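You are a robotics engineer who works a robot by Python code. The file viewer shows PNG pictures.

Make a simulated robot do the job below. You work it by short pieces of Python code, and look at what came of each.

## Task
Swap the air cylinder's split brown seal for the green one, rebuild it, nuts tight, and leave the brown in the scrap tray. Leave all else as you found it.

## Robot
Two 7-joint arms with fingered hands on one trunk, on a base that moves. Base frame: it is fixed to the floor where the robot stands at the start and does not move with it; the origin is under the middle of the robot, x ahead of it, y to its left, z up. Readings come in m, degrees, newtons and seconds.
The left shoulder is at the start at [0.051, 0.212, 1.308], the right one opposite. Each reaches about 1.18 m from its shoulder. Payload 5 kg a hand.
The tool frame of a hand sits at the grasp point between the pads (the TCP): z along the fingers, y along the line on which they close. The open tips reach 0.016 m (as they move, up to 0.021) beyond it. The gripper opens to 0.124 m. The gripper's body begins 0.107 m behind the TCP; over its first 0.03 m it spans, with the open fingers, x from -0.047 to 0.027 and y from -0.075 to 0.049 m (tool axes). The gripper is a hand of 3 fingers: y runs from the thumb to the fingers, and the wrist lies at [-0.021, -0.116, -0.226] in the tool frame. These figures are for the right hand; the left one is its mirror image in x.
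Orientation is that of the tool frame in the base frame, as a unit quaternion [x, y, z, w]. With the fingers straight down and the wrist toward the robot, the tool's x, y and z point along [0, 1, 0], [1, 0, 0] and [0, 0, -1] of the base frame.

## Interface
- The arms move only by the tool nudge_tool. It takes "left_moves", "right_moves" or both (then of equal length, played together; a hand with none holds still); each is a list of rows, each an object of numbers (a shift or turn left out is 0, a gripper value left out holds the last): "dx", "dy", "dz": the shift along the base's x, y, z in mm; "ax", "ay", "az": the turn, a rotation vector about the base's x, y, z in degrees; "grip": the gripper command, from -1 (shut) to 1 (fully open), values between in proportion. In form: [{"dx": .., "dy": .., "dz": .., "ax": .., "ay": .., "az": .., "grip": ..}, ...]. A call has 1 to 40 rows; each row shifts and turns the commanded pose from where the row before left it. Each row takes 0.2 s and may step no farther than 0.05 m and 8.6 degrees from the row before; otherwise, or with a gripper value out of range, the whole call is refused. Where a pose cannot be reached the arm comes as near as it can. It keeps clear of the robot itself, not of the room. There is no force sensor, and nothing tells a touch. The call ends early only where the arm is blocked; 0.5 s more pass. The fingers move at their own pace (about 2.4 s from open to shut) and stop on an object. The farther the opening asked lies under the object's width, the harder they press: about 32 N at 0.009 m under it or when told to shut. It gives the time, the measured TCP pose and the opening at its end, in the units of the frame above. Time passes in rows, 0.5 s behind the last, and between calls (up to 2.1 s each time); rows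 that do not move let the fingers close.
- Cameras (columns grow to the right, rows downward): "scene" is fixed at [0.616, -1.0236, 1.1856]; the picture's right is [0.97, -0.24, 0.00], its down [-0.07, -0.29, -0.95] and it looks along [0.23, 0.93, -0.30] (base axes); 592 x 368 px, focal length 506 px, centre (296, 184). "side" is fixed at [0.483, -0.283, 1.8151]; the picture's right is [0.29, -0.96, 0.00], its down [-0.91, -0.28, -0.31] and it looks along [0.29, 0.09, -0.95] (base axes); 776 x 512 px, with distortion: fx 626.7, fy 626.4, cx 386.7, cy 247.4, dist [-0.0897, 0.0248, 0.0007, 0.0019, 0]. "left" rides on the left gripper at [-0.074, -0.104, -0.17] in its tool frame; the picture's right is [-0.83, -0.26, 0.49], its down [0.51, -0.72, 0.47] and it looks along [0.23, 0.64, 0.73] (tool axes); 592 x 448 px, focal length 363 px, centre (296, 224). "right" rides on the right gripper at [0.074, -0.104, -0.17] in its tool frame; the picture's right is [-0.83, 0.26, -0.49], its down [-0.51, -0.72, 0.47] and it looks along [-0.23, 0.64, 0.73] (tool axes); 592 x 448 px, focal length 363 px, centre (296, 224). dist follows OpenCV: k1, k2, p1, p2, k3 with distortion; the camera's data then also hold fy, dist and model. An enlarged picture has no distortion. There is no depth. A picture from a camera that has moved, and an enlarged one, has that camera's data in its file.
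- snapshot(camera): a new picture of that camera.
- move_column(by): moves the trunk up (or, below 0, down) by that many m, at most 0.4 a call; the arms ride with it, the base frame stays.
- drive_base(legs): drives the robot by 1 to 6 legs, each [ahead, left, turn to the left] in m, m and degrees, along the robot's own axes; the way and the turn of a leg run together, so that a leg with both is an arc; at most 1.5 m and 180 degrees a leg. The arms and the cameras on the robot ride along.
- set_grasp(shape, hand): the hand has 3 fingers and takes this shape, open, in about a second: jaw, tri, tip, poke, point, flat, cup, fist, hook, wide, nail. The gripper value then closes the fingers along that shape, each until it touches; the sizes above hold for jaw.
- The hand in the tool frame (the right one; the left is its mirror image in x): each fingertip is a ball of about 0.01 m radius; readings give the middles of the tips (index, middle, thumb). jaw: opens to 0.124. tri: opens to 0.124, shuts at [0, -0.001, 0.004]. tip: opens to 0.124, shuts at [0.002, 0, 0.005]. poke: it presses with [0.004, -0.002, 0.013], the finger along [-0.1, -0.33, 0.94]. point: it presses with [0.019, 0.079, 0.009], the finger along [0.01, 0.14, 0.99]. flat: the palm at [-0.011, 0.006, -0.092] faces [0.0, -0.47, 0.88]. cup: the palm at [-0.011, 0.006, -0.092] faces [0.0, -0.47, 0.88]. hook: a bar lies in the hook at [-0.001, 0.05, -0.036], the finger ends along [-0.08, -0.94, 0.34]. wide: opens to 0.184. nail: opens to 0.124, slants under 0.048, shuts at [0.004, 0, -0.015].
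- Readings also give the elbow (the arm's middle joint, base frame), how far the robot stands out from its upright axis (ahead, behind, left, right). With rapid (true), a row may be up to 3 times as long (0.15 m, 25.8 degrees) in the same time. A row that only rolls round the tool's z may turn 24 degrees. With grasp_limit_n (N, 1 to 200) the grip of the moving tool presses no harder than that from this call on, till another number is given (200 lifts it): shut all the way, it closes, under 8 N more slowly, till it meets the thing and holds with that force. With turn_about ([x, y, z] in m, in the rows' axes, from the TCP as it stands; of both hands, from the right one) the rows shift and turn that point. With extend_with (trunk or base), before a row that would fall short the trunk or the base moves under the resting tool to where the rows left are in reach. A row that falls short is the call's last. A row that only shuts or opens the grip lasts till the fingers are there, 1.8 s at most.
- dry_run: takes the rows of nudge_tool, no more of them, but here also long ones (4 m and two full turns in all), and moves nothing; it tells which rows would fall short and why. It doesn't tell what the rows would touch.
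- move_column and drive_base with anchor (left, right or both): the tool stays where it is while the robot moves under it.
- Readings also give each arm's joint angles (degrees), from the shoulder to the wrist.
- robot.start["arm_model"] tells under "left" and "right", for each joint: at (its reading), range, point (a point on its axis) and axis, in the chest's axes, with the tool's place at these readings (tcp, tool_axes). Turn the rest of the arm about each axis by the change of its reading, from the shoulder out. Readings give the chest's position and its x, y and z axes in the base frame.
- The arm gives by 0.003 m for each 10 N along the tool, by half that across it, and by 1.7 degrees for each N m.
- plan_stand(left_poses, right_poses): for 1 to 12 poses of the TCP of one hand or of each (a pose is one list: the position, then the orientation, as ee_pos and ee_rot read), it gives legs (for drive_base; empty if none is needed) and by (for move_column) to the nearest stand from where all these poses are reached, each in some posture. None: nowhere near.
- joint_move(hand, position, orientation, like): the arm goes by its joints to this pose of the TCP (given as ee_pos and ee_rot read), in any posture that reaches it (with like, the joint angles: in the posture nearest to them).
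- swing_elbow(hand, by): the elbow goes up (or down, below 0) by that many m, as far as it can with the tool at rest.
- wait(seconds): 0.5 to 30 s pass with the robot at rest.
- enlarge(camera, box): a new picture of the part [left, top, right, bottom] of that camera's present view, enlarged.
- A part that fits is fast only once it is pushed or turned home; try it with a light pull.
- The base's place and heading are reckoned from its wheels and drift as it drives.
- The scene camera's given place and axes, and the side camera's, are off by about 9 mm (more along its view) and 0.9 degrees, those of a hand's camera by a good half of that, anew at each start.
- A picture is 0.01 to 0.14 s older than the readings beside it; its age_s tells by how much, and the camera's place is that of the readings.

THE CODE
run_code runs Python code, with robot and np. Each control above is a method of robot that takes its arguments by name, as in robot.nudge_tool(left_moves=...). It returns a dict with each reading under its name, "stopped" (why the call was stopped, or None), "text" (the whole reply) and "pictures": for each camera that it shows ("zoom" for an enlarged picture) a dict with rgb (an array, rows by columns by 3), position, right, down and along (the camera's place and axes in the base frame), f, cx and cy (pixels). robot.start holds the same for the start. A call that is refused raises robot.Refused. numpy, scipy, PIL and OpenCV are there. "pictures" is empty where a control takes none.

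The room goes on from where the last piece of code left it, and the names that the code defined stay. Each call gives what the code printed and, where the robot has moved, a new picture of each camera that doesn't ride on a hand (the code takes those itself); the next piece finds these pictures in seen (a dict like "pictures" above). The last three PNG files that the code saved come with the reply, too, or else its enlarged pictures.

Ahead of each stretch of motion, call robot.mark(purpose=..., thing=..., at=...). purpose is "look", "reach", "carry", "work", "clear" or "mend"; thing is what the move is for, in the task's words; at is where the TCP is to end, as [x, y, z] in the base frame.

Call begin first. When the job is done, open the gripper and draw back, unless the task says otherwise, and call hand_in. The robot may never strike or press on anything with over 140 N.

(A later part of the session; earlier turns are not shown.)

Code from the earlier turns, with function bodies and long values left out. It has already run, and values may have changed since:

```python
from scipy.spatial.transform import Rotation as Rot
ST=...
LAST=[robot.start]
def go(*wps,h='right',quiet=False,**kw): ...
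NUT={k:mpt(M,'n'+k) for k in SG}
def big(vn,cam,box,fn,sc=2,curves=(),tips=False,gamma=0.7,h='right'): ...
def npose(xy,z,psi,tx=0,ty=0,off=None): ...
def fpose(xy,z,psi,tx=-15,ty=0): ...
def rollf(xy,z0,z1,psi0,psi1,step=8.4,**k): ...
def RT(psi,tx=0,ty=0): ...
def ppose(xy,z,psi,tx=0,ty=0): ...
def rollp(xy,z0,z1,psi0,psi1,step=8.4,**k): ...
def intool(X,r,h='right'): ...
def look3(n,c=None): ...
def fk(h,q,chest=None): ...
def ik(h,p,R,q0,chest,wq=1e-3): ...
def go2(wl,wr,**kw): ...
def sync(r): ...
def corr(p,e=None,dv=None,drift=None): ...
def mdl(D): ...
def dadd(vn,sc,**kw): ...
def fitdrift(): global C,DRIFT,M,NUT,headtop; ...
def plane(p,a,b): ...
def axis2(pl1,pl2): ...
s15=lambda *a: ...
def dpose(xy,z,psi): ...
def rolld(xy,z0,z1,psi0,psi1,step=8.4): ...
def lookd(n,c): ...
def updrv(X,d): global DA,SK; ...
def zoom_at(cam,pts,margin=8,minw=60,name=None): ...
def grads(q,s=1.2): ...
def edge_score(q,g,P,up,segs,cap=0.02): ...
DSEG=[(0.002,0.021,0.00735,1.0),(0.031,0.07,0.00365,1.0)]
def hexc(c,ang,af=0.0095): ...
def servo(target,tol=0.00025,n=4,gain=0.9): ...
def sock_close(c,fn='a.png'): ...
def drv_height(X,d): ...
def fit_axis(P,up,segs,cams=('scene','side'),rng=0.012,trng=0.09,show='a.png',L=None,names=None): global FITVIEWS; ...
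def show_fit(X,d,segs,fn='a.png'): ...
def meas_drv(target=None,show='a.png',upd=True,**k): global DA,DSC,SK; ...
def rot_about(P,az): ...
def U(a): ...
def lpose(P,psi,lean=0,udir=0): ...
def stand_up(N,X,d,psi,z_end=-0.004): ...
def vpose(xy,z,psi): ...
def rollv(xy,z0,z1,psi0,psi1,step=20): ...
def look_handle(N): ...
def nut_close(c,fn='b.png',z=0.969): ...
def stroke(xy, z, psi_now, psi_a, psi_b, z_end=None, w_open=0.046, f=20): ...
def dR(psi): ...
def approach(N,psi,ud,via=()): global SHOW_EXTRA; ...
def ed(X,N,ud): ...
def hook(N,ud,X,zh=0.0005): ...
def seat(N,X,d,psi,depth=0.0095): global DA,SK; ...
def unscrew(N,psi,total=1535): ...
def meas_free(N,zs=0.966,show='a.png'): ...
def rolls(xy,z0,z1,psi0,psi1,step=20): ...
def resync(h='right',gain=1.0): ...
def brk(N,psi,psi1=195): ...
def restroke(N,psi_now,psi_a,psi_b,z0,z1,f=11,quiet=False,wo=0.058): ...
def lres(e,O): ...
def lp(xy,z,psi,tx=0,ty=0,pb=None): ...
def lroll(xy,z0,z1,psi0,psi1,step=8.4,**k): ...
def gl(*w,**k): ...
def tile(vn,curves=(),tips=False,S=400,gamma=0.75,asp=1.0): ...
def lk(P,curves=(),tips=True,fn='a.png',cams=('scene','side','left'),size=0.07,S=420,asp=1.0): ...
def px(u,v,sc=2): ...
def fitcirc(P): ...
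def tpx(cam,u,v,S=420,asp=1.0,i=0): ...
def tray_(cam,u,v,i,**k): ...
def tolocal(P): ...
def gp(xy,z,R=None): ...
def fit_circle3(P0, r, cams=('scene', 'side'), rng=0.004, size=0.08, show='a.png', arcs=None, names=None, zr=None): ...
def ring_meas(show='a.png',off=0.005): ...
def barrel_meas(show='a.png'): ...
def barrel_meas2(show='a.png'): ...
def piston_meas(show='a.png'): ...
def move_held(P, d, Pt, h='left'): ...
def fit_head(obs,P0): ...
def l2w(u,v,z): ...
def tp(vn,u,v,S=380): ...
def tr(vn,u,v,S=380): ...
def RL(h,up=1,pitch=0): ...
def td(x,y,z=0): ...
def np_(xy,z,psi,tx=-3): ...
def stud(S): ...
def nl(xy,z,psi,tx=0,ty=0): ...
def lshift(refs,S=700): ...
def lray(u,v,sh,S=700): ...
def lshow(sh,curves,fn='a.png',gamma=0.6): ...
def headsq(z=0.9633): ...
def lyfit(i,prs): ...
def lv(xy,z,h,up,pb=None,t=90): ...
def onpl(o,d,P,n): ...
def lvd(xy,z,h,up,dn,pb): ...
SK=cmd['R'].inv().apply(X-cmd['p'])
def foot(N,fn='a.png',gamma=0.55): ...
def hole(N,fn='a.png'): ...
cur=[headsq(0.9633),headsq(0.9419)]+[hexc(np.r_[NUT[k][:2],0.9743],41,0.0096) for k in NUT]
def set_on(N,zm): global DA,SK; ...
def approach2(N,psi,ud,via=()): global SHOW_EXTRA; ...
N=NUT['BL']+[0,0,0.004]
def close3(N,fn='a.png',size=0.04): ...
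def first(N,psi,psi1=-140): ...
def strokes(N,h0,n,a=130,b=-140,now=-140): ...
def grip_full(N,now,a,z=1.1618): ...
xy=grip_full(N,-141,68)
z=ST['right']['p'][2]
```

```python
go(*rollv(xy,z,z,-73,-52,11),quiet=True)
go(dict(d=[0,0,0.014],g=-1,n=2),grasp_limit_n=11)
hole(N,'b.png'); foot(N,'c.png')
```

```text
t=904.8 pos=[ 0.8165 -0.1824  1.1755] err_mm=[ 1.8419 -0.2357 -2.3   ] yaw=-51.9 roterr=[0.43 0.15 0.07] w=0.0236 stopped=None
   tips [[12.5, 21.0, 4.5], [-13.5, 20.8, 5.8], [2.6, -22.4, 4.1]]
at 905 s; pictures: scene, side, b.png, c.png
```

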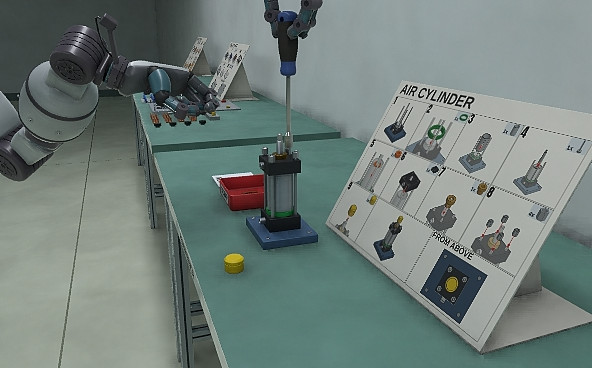

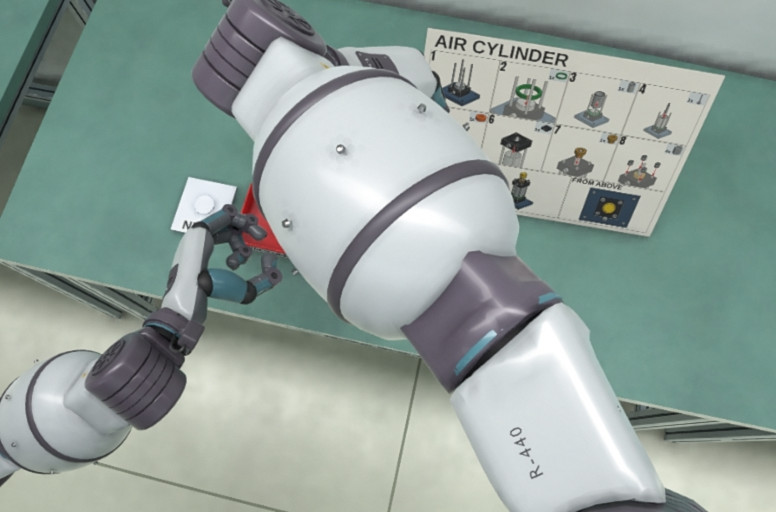

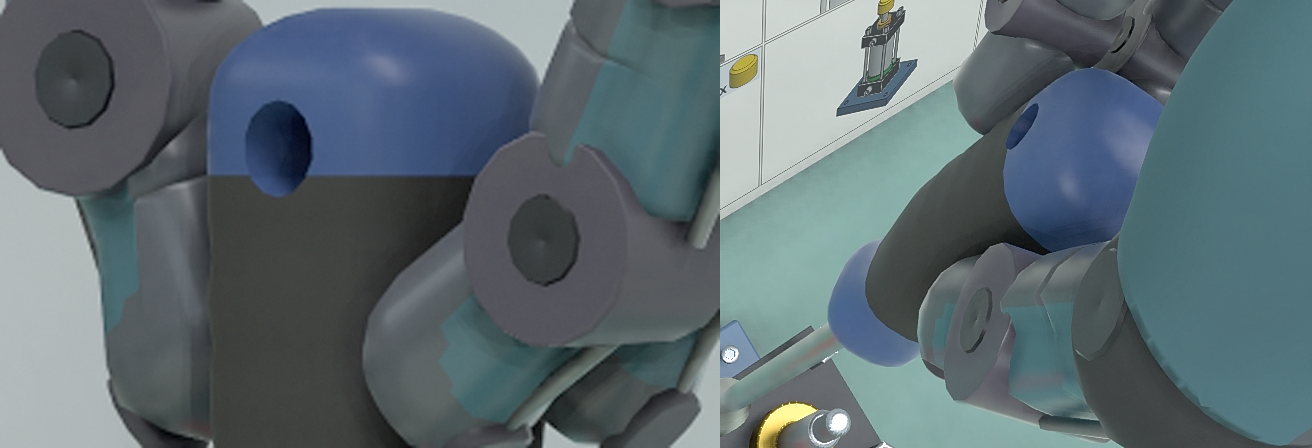

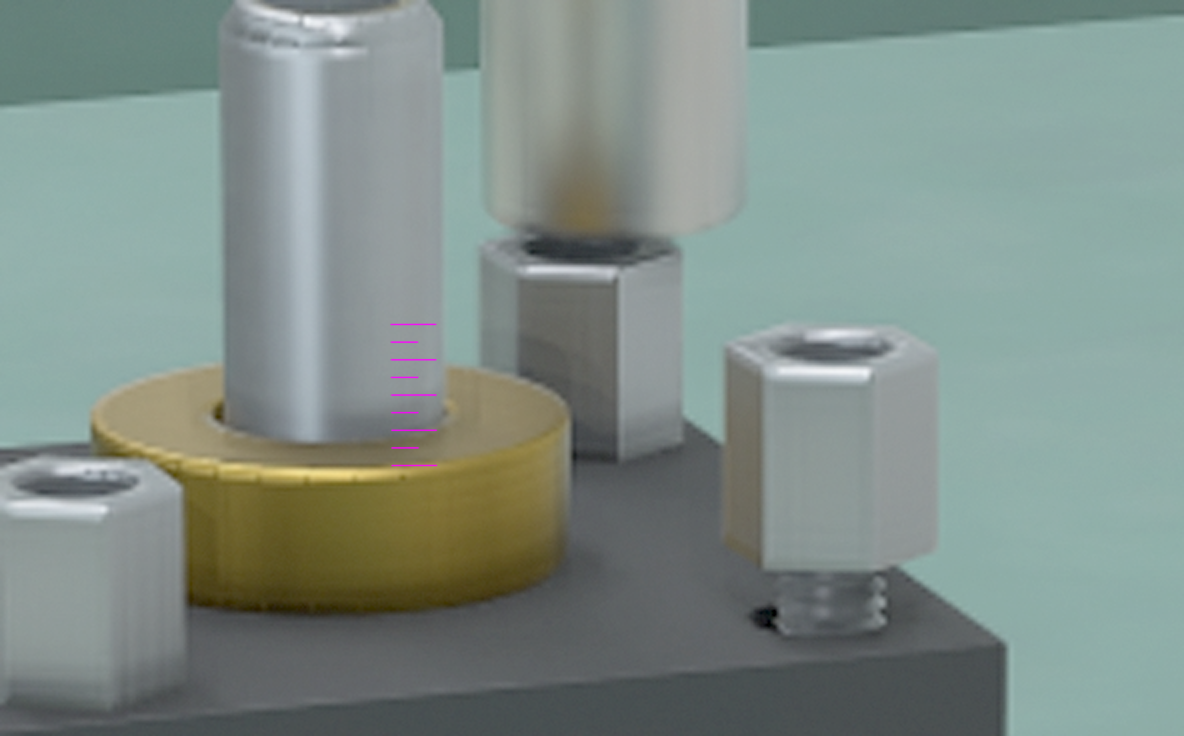

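```python
def purez(psi_now,psi_to,step=23.5):
    n=int(np.ceil(abs(psi_to-psi_now)/step)); return [dict(az=(psi_to-psi_now)/n,w=24) for i in range(n)]
def hook2(N,ud,X):
    go(dict(d=N+U(ud)*0.004+[0,0,0.0016]-X,n=2),quiet=True)
    X,d=meas_drv(N,upd=False,show=None); e,dl,z=ed(X,N,ud); print('  e,delta,z',np.round([e,dl,z],2)); assert min(DSC)>3.8
    go(dict(d=-U(ud+90)*dl/1000+[0,0,0.0007-z/1000]),dict(d=-U(ud)*(e/1000+0.0015),n=3),quiet=True)
    for i in range(4):
        X,d=meas_drv(N,upd=False,show=None); e,dl,z=ed(X,N,ud); print('  e,delta,z',np.round([e,dl,z],2))
        if min(DSC)<3.8 or i==3 or e<-1.0 or abs(dl)>1.3: break
        if e<0.9:
            if z<0.3: break
            go(dict(d=[0,0,-(z+1.4)/1000]-U(ud+90)*dl/1500,n=2),quiet=True)
        else: go(dict(d=[0,0,0.001 if z<0.6 else 0]-U(ud)*0.0006),dict(d=-U(ud)*0.0012),quiet=True)
    show_fit(X,d,DSEG); return X,d
set_on(N,0.9768); SK=SK+[0,0,0]; print(SK)
robot.mark(purpose='carry',thing='nut driver',at=[float(NUT['FL'][0])-0.01,float(NUT['FL'][1])-0.055,1.175])
N0_=N; N=NUT['FL']+[0,0,0.004]; psi=139; ud=259
via=[dpose(N0_[:2]+[-0.002,0.003],0.995,-44),dpose([0.795,-0.177],1.0,-36),dpose(N[:2]+[-0.003,0.002],1.0,-28)]+purez(-28,125)
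X,d=approach2(N,psi,ud,via=via)
```

```text
[-0.0002  0.0022  0.201 ]
t=910.0 pos=[ 0.765  -0.2471  1.1772] err_mm=[0.6575 0.4814 1.0693] yaw=139.8 roterr=[-0.29 -0.26 -0.16] w=0.0245 stopped=None
   tips [[12.1, 20.6, 5.0], [-12.8, 19.8, 4.5], [4.9, -22.9, 2.3]]
socket [ 0.7772 -0.1987  0.9827] lean [ -3.59 -13.59] score [5.25, 5.13] off mm [  3.05 -11.03   4.47]
e,delta,z [10.24  5.09  4.47]
at 910 s; pictures: scene, side, a.png
```

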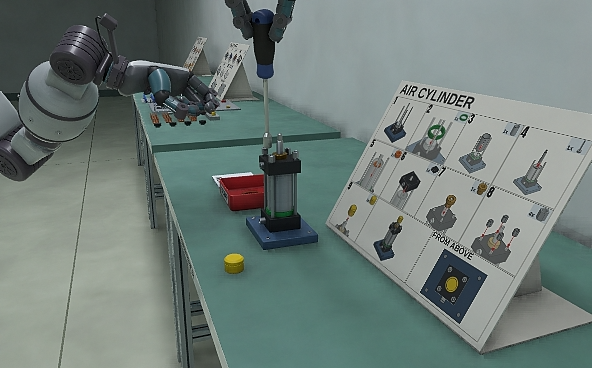

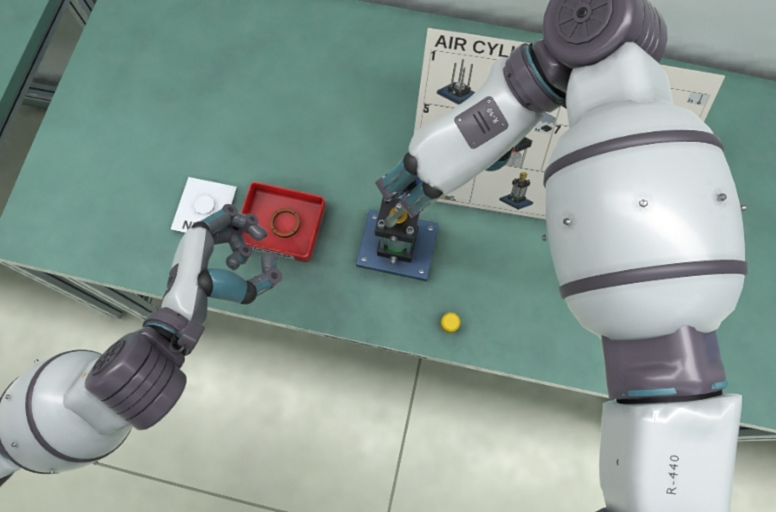

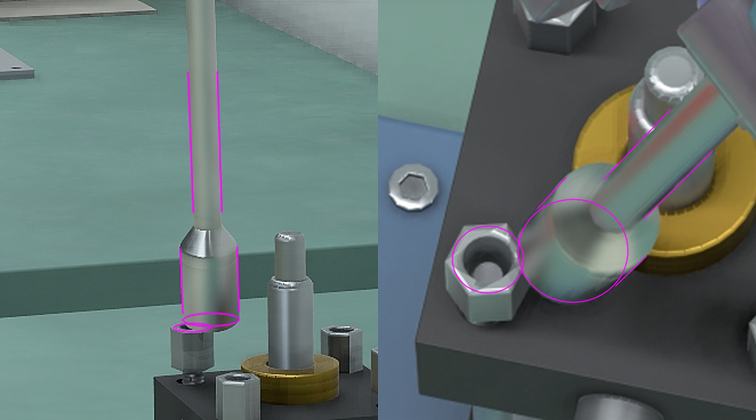

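```python
import inspect
robot.mark(purpose='work',thing='front-left nut',at=[float(N[0]),float(N[1]),1.165])
X,d=hook2(N,ud,X)
```

```text
socket [ 0.772  -0.191   0.9812] lean [ -3.4  -13.79] score [5.26, 6.08] off mm [-2.18 -3.24  2.91]
  e,delta,z [ 3.6  -1.53  2.91]
socket [ 0.7745 -0.1891  0.9784] lean [ -3.21 -13.38] score [5.25, 6.17] off mm [ 0.39 -1.37  0.12]
  e,delta,z [1.27 0.64 0.12]
socket [ 0.7742 -0.1877  0.9784] lean [ -3.26 -13.  ] score [5.29, 6.29] off mm [ 0.06 -0.03  0.14]
  e,delta,z [0.02 0.06 0.14]
at 912 s; pictures: scene, side, a.png
```

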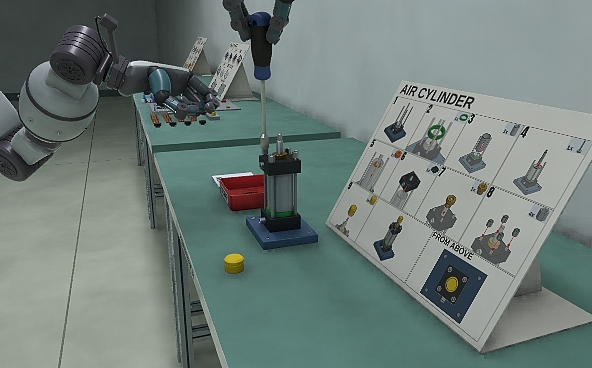

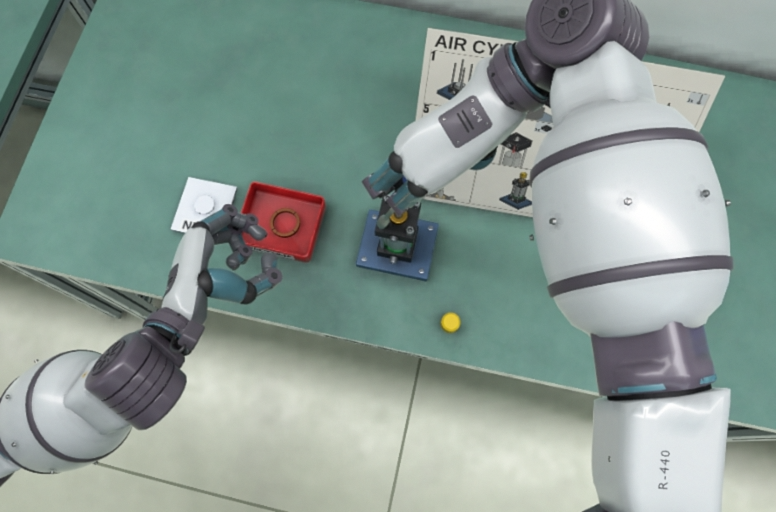

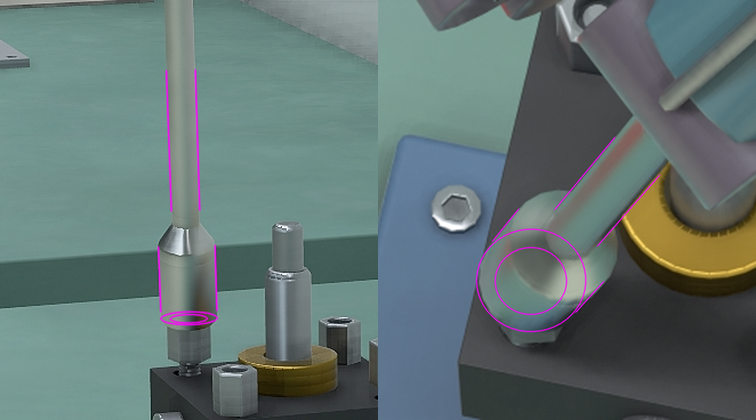

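```python
X,d,psi=seat(N,X,d,psi,depth=0.0075); print(psi); foot(N,'b.png')
```

```text
socket [ 0.774  -0.1876  0.9732] lean [0.37 0.13] score [5.64, 4.56] off mm [-0.12  0.12 -5.1 ]
socket [ 0.774  -0.1875  0.9708] lean [ 0.32 -0.13] score [5.61, 4.58] off mm [-0.12  0.17 -7.5 ]
139
at 915 s; pictures: scene, side, a.png, b.png
```

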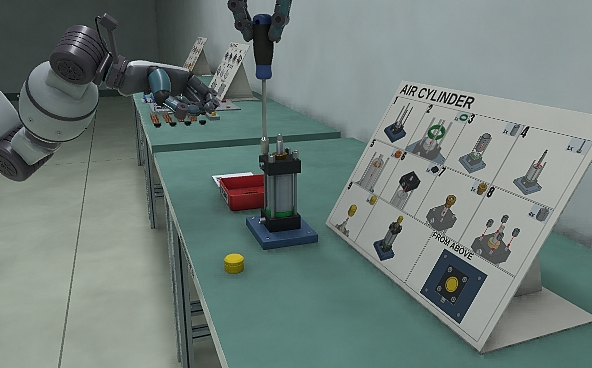

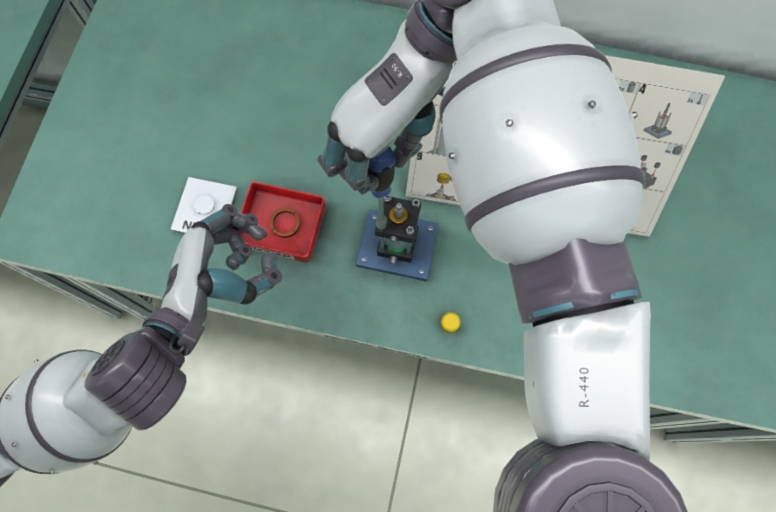

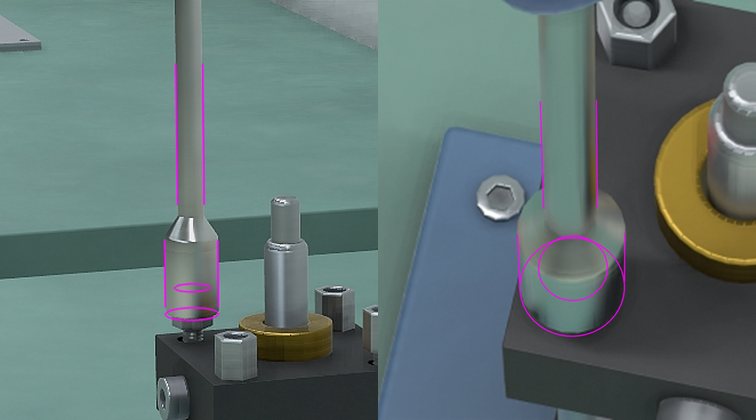

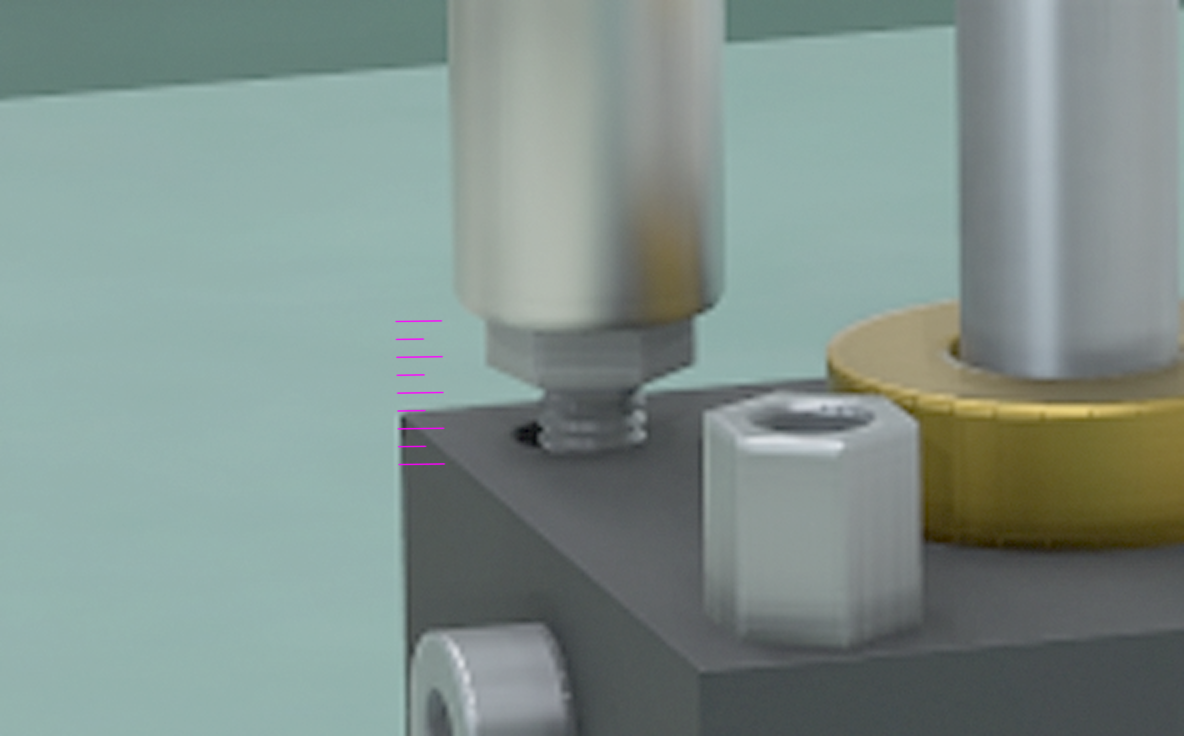

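```python
first(N,psi); foot(N,'b.png')
```

```text
t=918.8 pos=[ 0.7745 -0.1839  1.1706] err_mm=[-0.4881  2.5783  0.4522] yaw=-139.7 roterr=[ 0.06 -0.15  0.31] w=0.0231 stopped=None
   tips [[12.1, 20.6, 5.0], [-12.7, 20.0, 4.5], [4.4, -23.9, 4.1]]
at 919 s; pictures: scene, side, b.png
```

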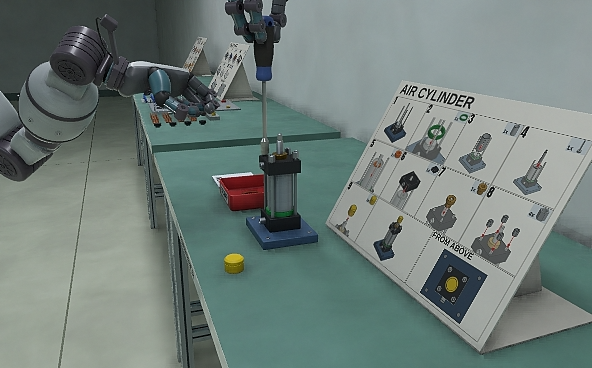

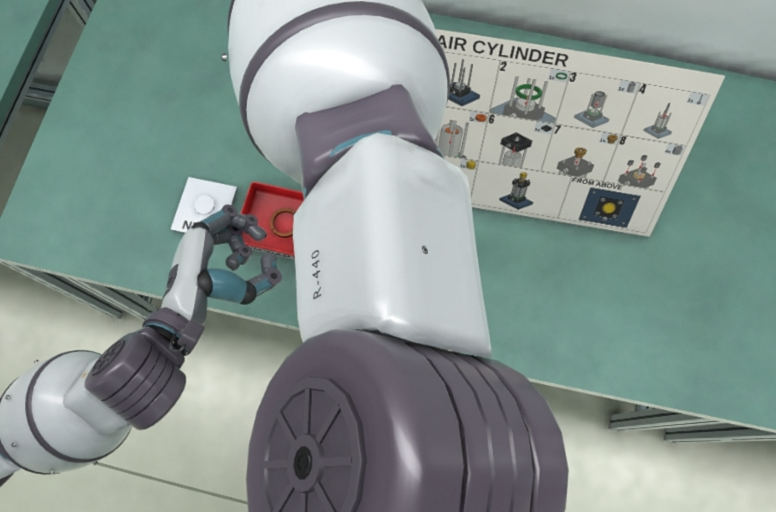

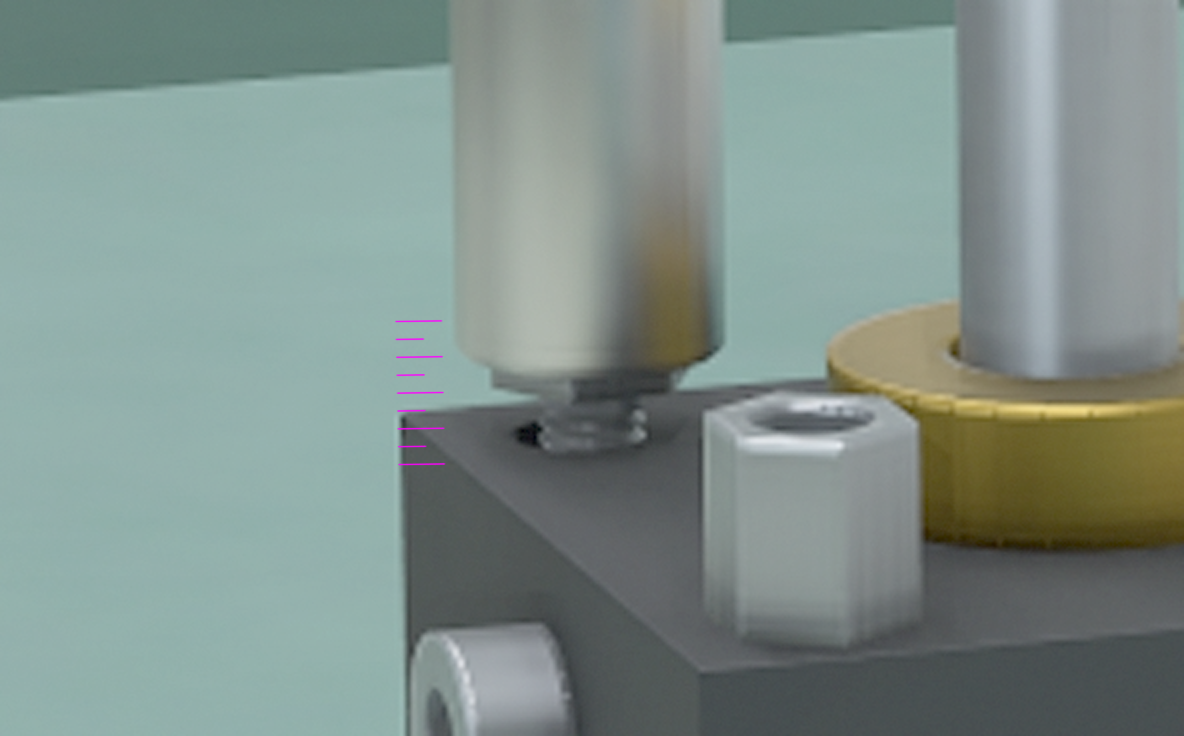

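```python
go(dict(d=[0,0,-0.003]),quiet=True)
h0=strokes(N,0.0032,4); foot(N,'b.png')
```

```text
t=928.9 pos=[ 0.7747 -0.187   1.1651] err_mm=[-0.2881 -0.5217  0.7   ] yaw=-139.9 roterr=[ 0.17 -0.46  0.1 ] w=0.0196 stopped=None
   tips [[11.6, 17.3, 5.4], [-13.2, 17.3, 5.9], [-0.8, -26.4, 4.4]]
t=938.6 pos=[ 0.7757 -0.185   1.1631] err_mm=[ 0.7119  1.4783 -0.55  ] yaw=-139.7 roterr=[-0.15 -0.31  0.31] w=0.0216 stopped=None
   tips [[12.8, 18.9, 5.9], [-11.7, 18.1, 4.8], [-0.2, -26.1, 3.1]]
t=948.2 pos=[ 0.7742 -0.1864  1.1633] err_mm=[-0.7881  0.0783  0.4   ] yaw=-139.7 roterr=[-0.09 -0.46  0.31] w=0.0203 stopped=None
   tips [[12.2, 17.8, 5.1], [-11.8, 20.0, 4.8], [-0.7, -24.2, 4.2]]
t=962.1 pos=[ 0.7758 -0.1878  1.1625] err_mm=[ 0.8119 -1.3217  0.35  ] yaw=-139.6 roterr=[ 0.01 -0.51  0.35] w=0.025 stopped=None
   tips [[12.0, 21.4, 3.7], [-11.8, 20.0, 4.8], [-0.2, -22.0, 3.1]]
at 962 s; pictures: scene, side, a.png, b.png
```

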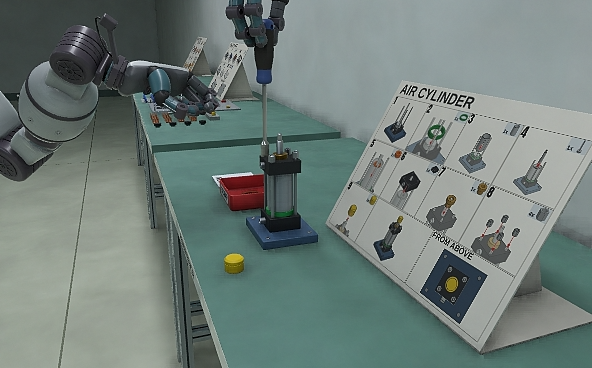

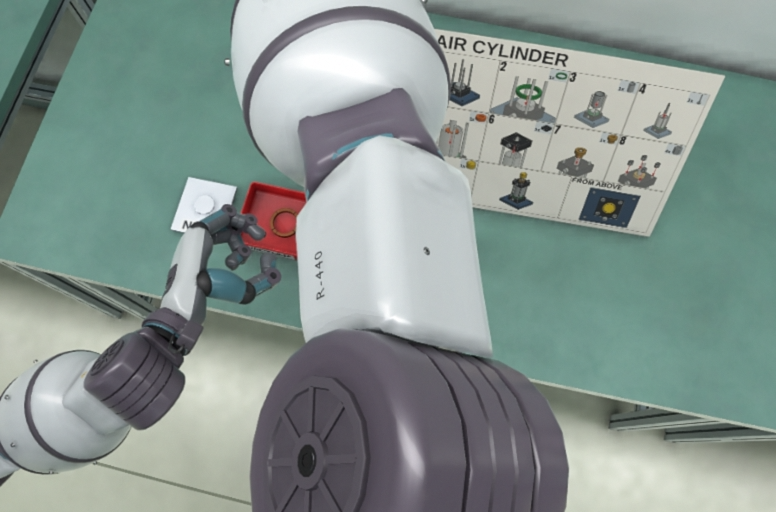

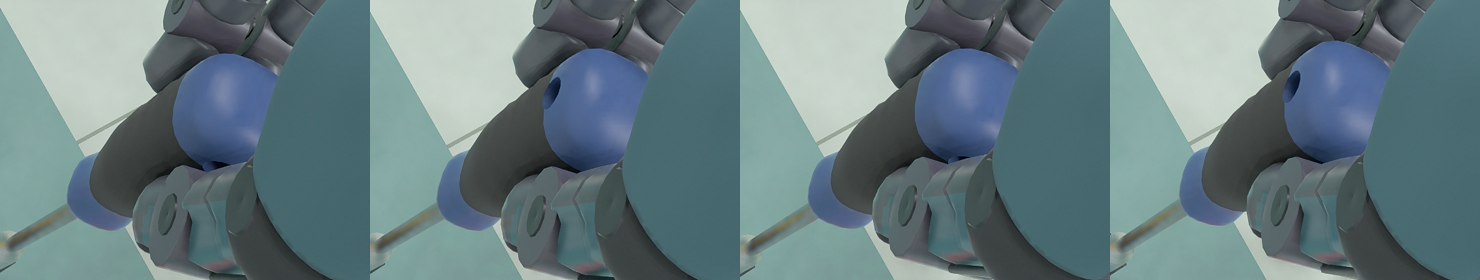

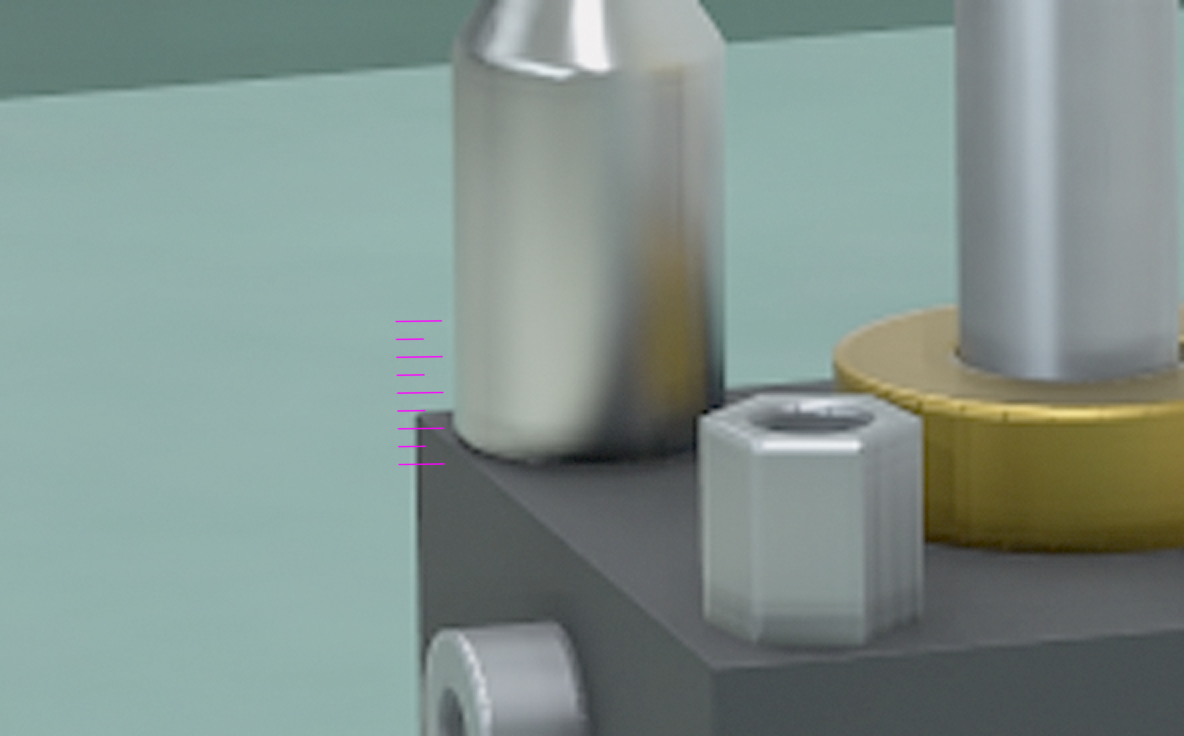

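```python
big('h1','scene',[250,140,312,179],'a.png',sc=2,curves=cur[:2],gamma=0.6)
print(hole(N))
```

```text
None
at 962 s; pictures: a.png
```

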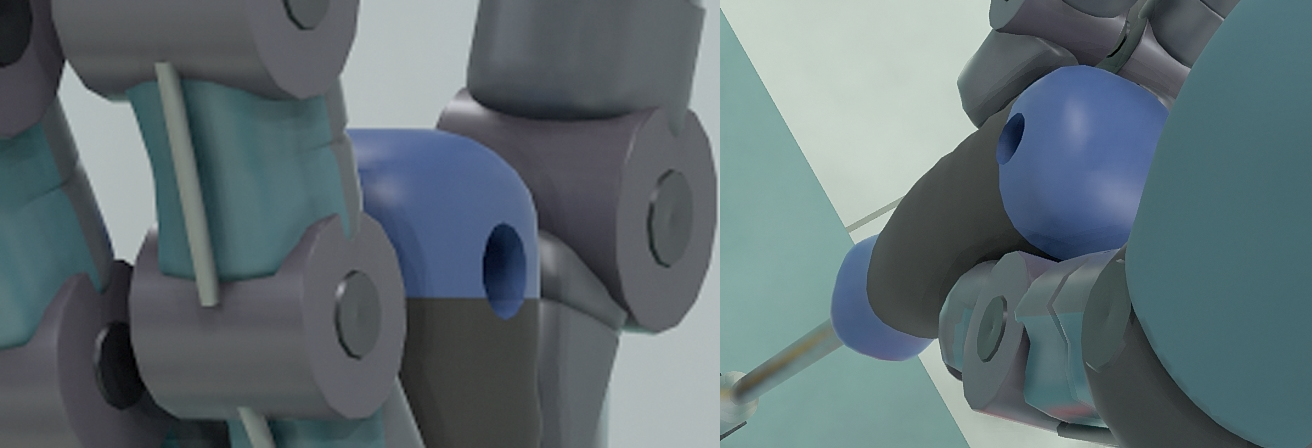

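```python
big('h1','scene',[250,140,312,179],'b.png',sc=2,curves=cur[:2],gamma=0.6)
```

```text
at 962 s; pictures: b.png
```

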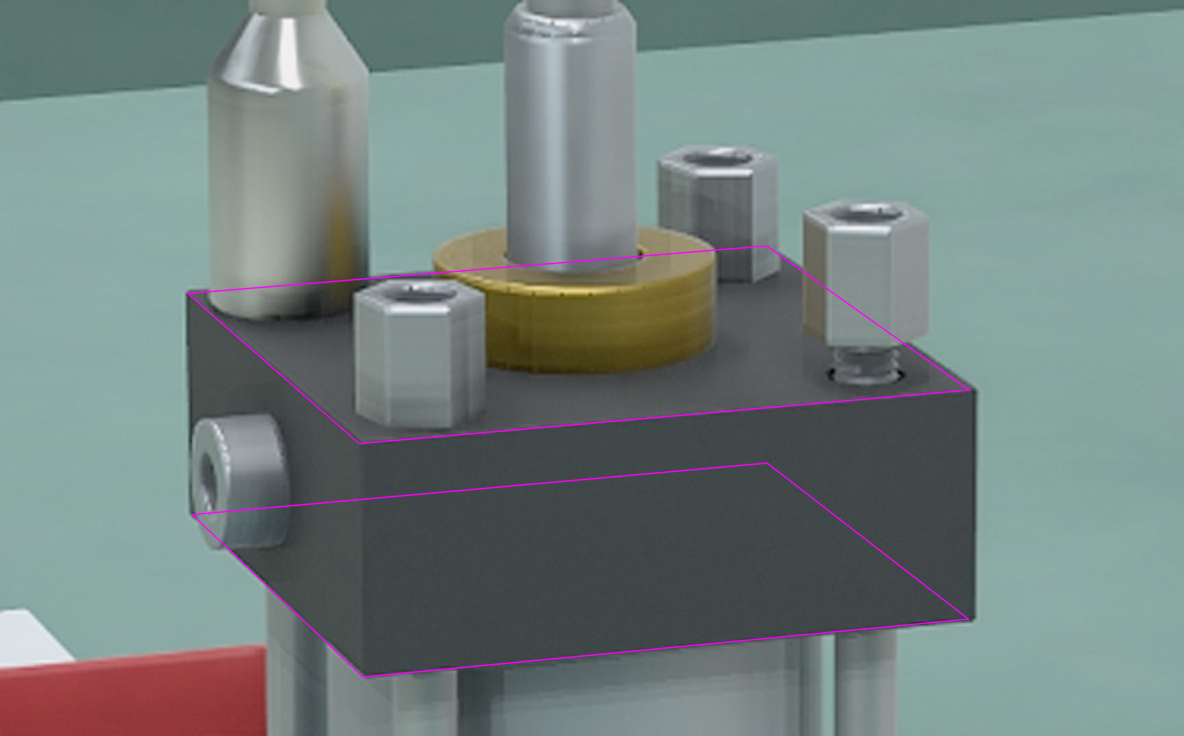

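```python
xy=grip_full(N,-140,139); z=1.1618+0.003
go(dict(d=[0,0,0.003]),*rollv(xy,z,z,139,100,13),*rollv(xy,z,z,100,0,20),*rollv(xy,z,z,0,-36,12))
big('h1','scene',[250,140,312,179],'b.png',sc=2,curves=cur[:2],gamma=0.6); hole(N)
```

```text
t=968.6 pos=[ 0.7754 -0.1881  1.1618] err_mm=[0.8186 0.3232 0.    ] yaw=139.2 roterr=[-0.2   0.16  0.18] w=0.0205 stopped=None
   tips [[12.1, 18.1, 4.9], [-11.3, 18.1, 5.5], [1.0, -23.7, 3.0]]
t=972.0 pos=[ 0.7741 -0.1865  1.1636] err_mm=[ 1.491  -0.4117 -1.2   ] yaw=-35.3 roterr=[ 0.41 -0.05  0.67] w=0.018 stopped=None
   tips [[13.3, 13.7, 4.4], [-9.6, 20.4, 5.0], [-7.3, -23.2, 1.8]]
at 972 s; pictures: scene, side, b.png, a.png
```

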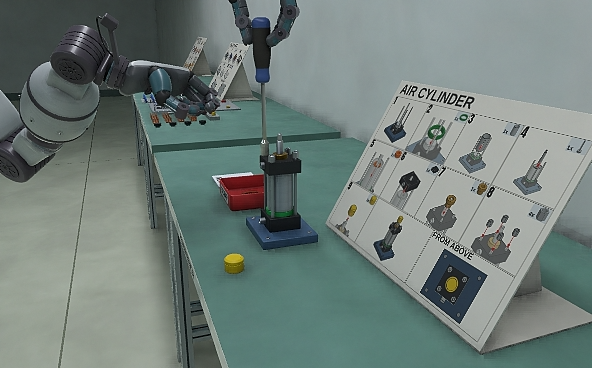

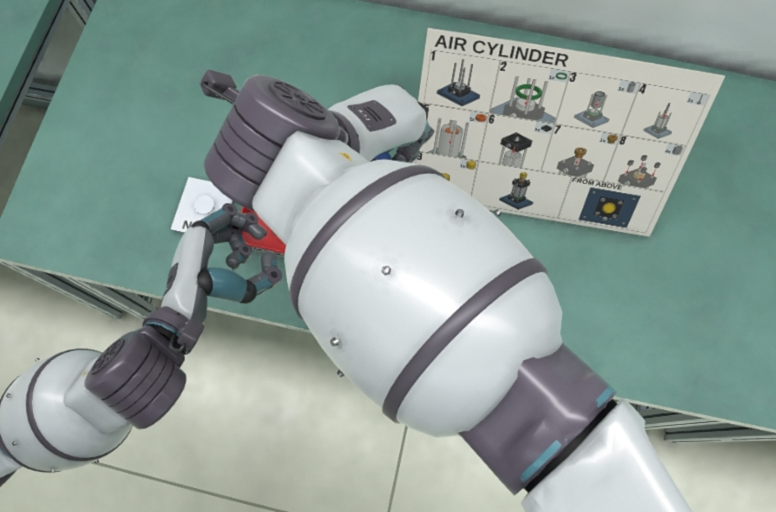

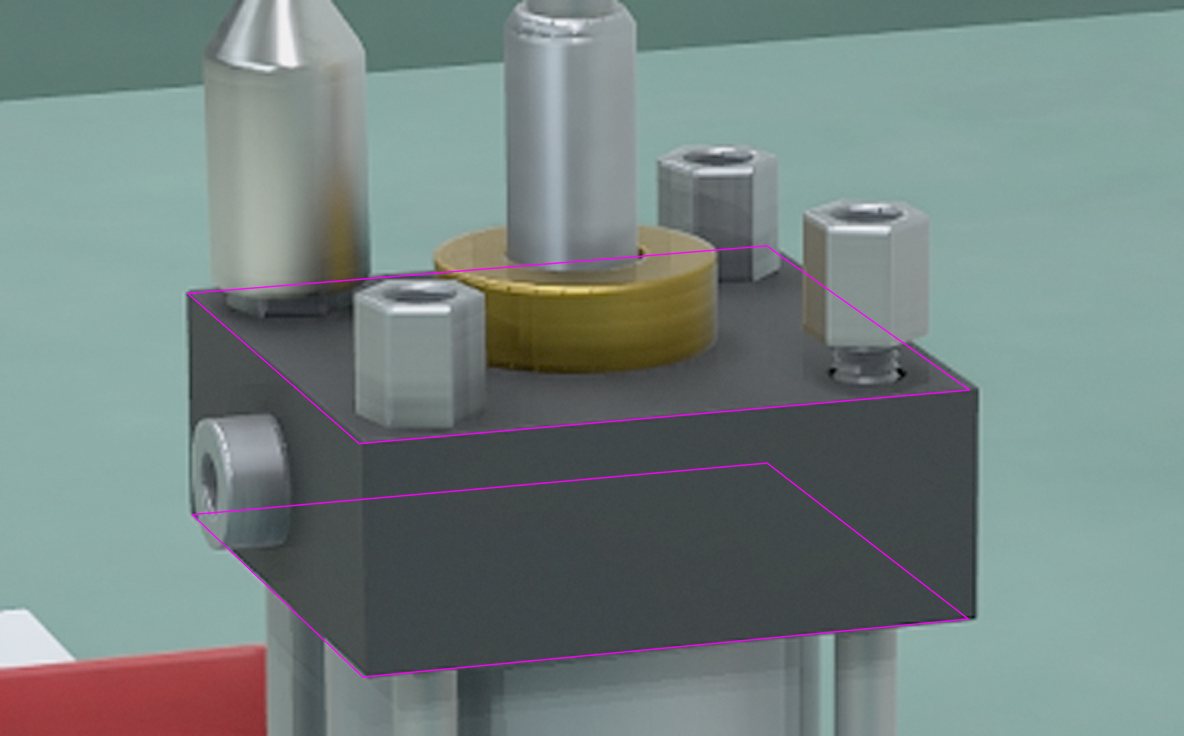

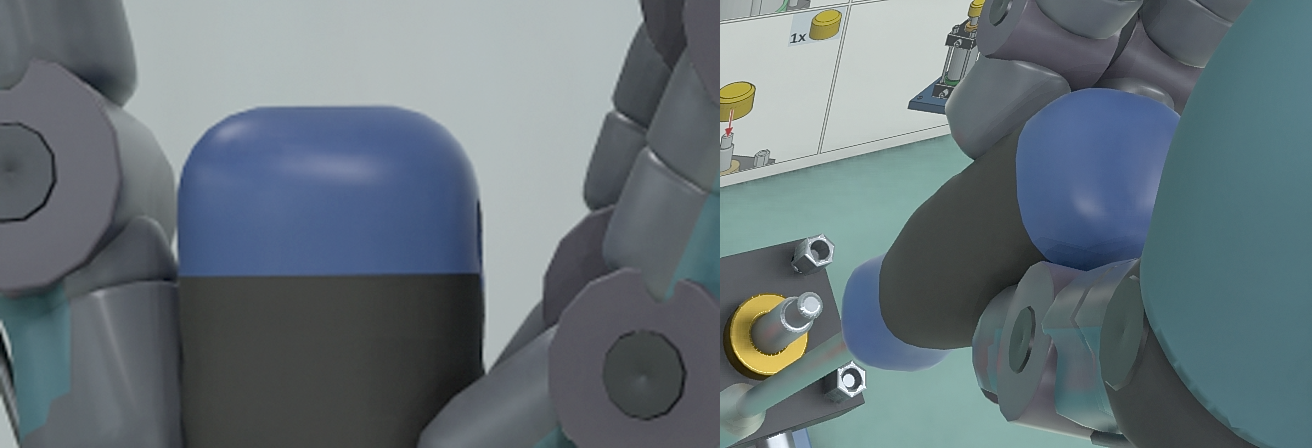

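```python
def rollerr():
    r=LAST[0]; Rm=Rot.from_quat(r['right_ee_rot']) if 'Rot' in globals() else None
    return Rm
go(*rollv(xy,z,z,-36,-60,8))
big('h1','scene',[250,140,312,179],'b.png',sc=2,curves=cur[:2],gamma=0.6); hole(N)
```

```text
t=973.0 pos=[ 0.7739 -0.186   1.1643] err_mm=[ 0.744  -0.2364 -0.5   ] yaw=-59.0 roterr=[ 0.5  -0.1   0.96] w=0.0181 stopped=None
   tips [[13.0, 14.8, 5.3], [-11.3, 18.5, 4.7], [-2.7, -24.0, 2.9]]
at 973 s; pictures: scene, side, b.png, a.png
```

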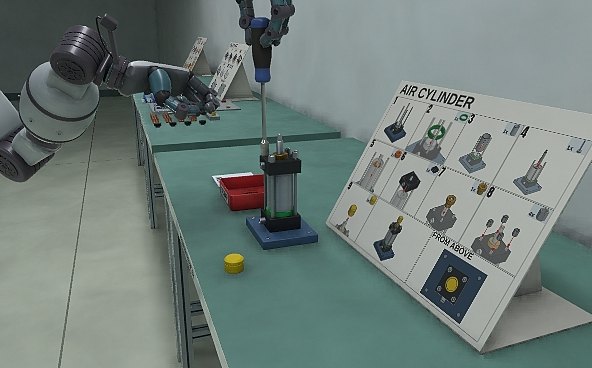

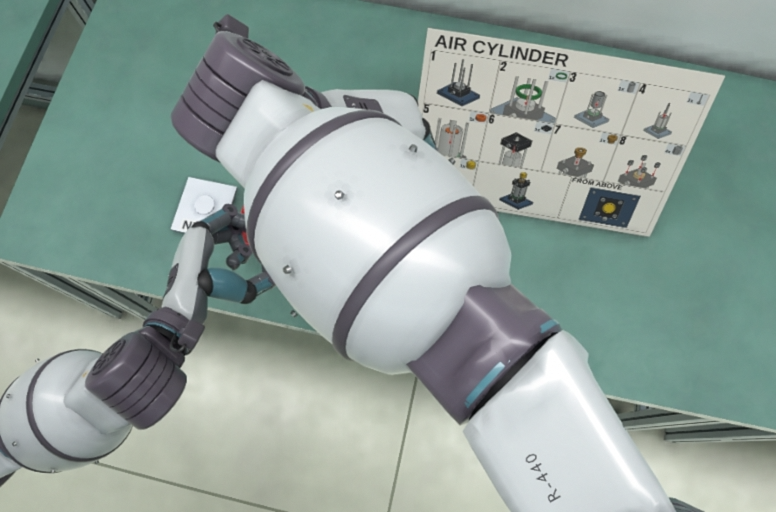

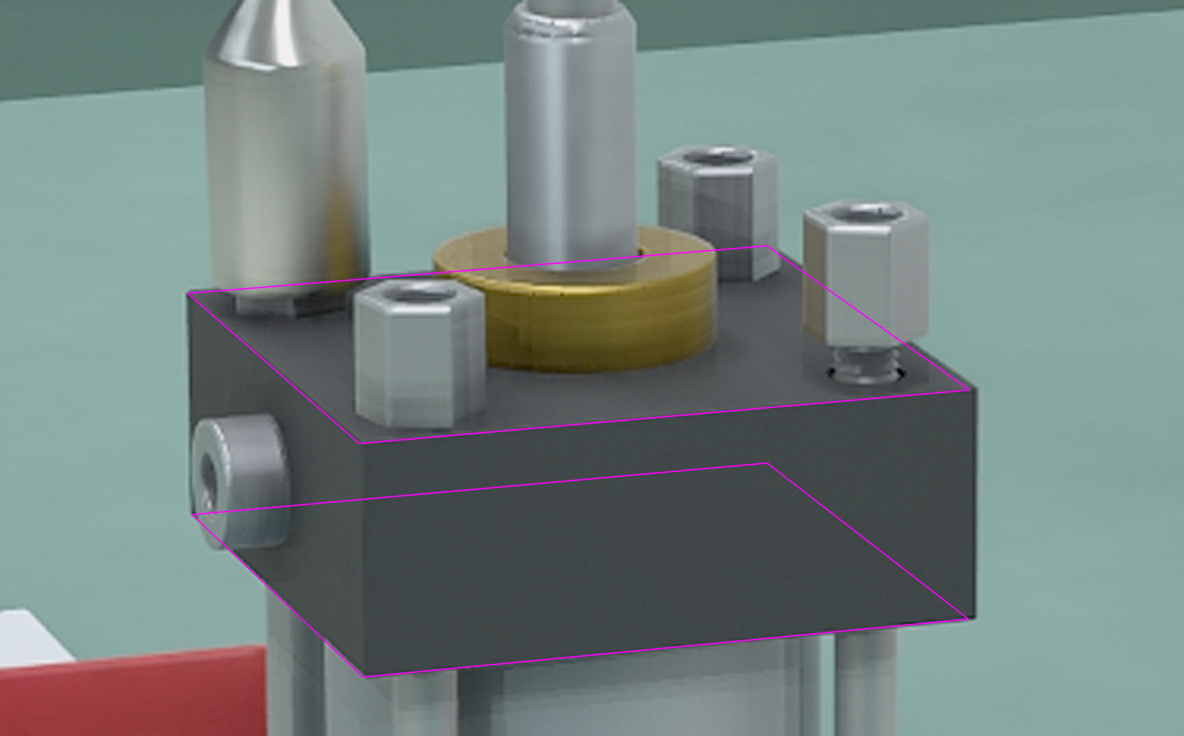

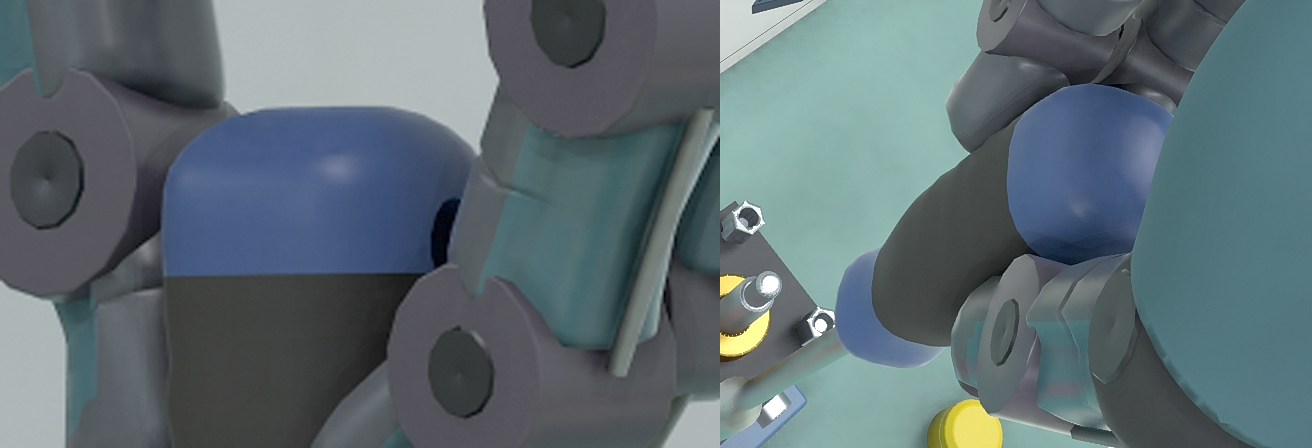

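```python
def tighten(xy,z,p,lim=1.6,pmin=-144,step=8,chunk=2):
    while p>pmin+1:
        p1=max(pmin,p-step*chunk); r=go(*rollv(xy,z,z,p,p1,step)); p=p1
        R=Rot.from_quat(r['right_ee_rot']); e=(R*ST['right']['R'].inv()).as_rotvec(degrees=True)[2]
        if e>lim or r['stopped'] or not 0.015<r['right_grip_width']<0.024: break
    return p
p=tighten(xy,z,-60,lim=1.35,pmin=-108); print(p)
big('h1','scene',[250,140,312,179],'b.png',sc=2,curves=cur[:2],gamma=0.6); hole(N)
```

```text
t=973.9 pos=[ 0.7742 -0.1861  1.1642] err_mm=[ 0.6256 -0.4153 -0.6   ] yaw=-74.9 roterr=[ 0.17 -0.44  1.06] w=0.0181 stopped=None
   tips [[14.1, 16.4, 4.5], [-11.3, 18.5, 4.7], [-2.1, -23.1, 2.7]]
t=974.8 pos=[ 0.7753 -0.1862  1.1646] err_mm=[ 1.3017 -0.4759 -0.2   ] yaw=-91.1 roterr=[ 0.23 -0.12  0.85] w=0.0186 stopped=None
   tips [[11.9, 16.0, 3.7], [-11.3, 18.5, 4.7], [-1.1, -23.9, 2.8]]
t=975.7 pos=[ 0.7743 -0.189   1.1639] err_mm=[-0.095  -3.1212 -0.9   ] yaw=-106.4 roterr=[ 0.08 -0.24  1.56] w=0.0185 stopped=None
   tips [[11.9, 16.0, 3.7], [-11.3, 18.5, 4.7], [-1.1, -23.9, 2.8]]
-108
at 976 s; pictures: scene, side, b.png, a.png
```

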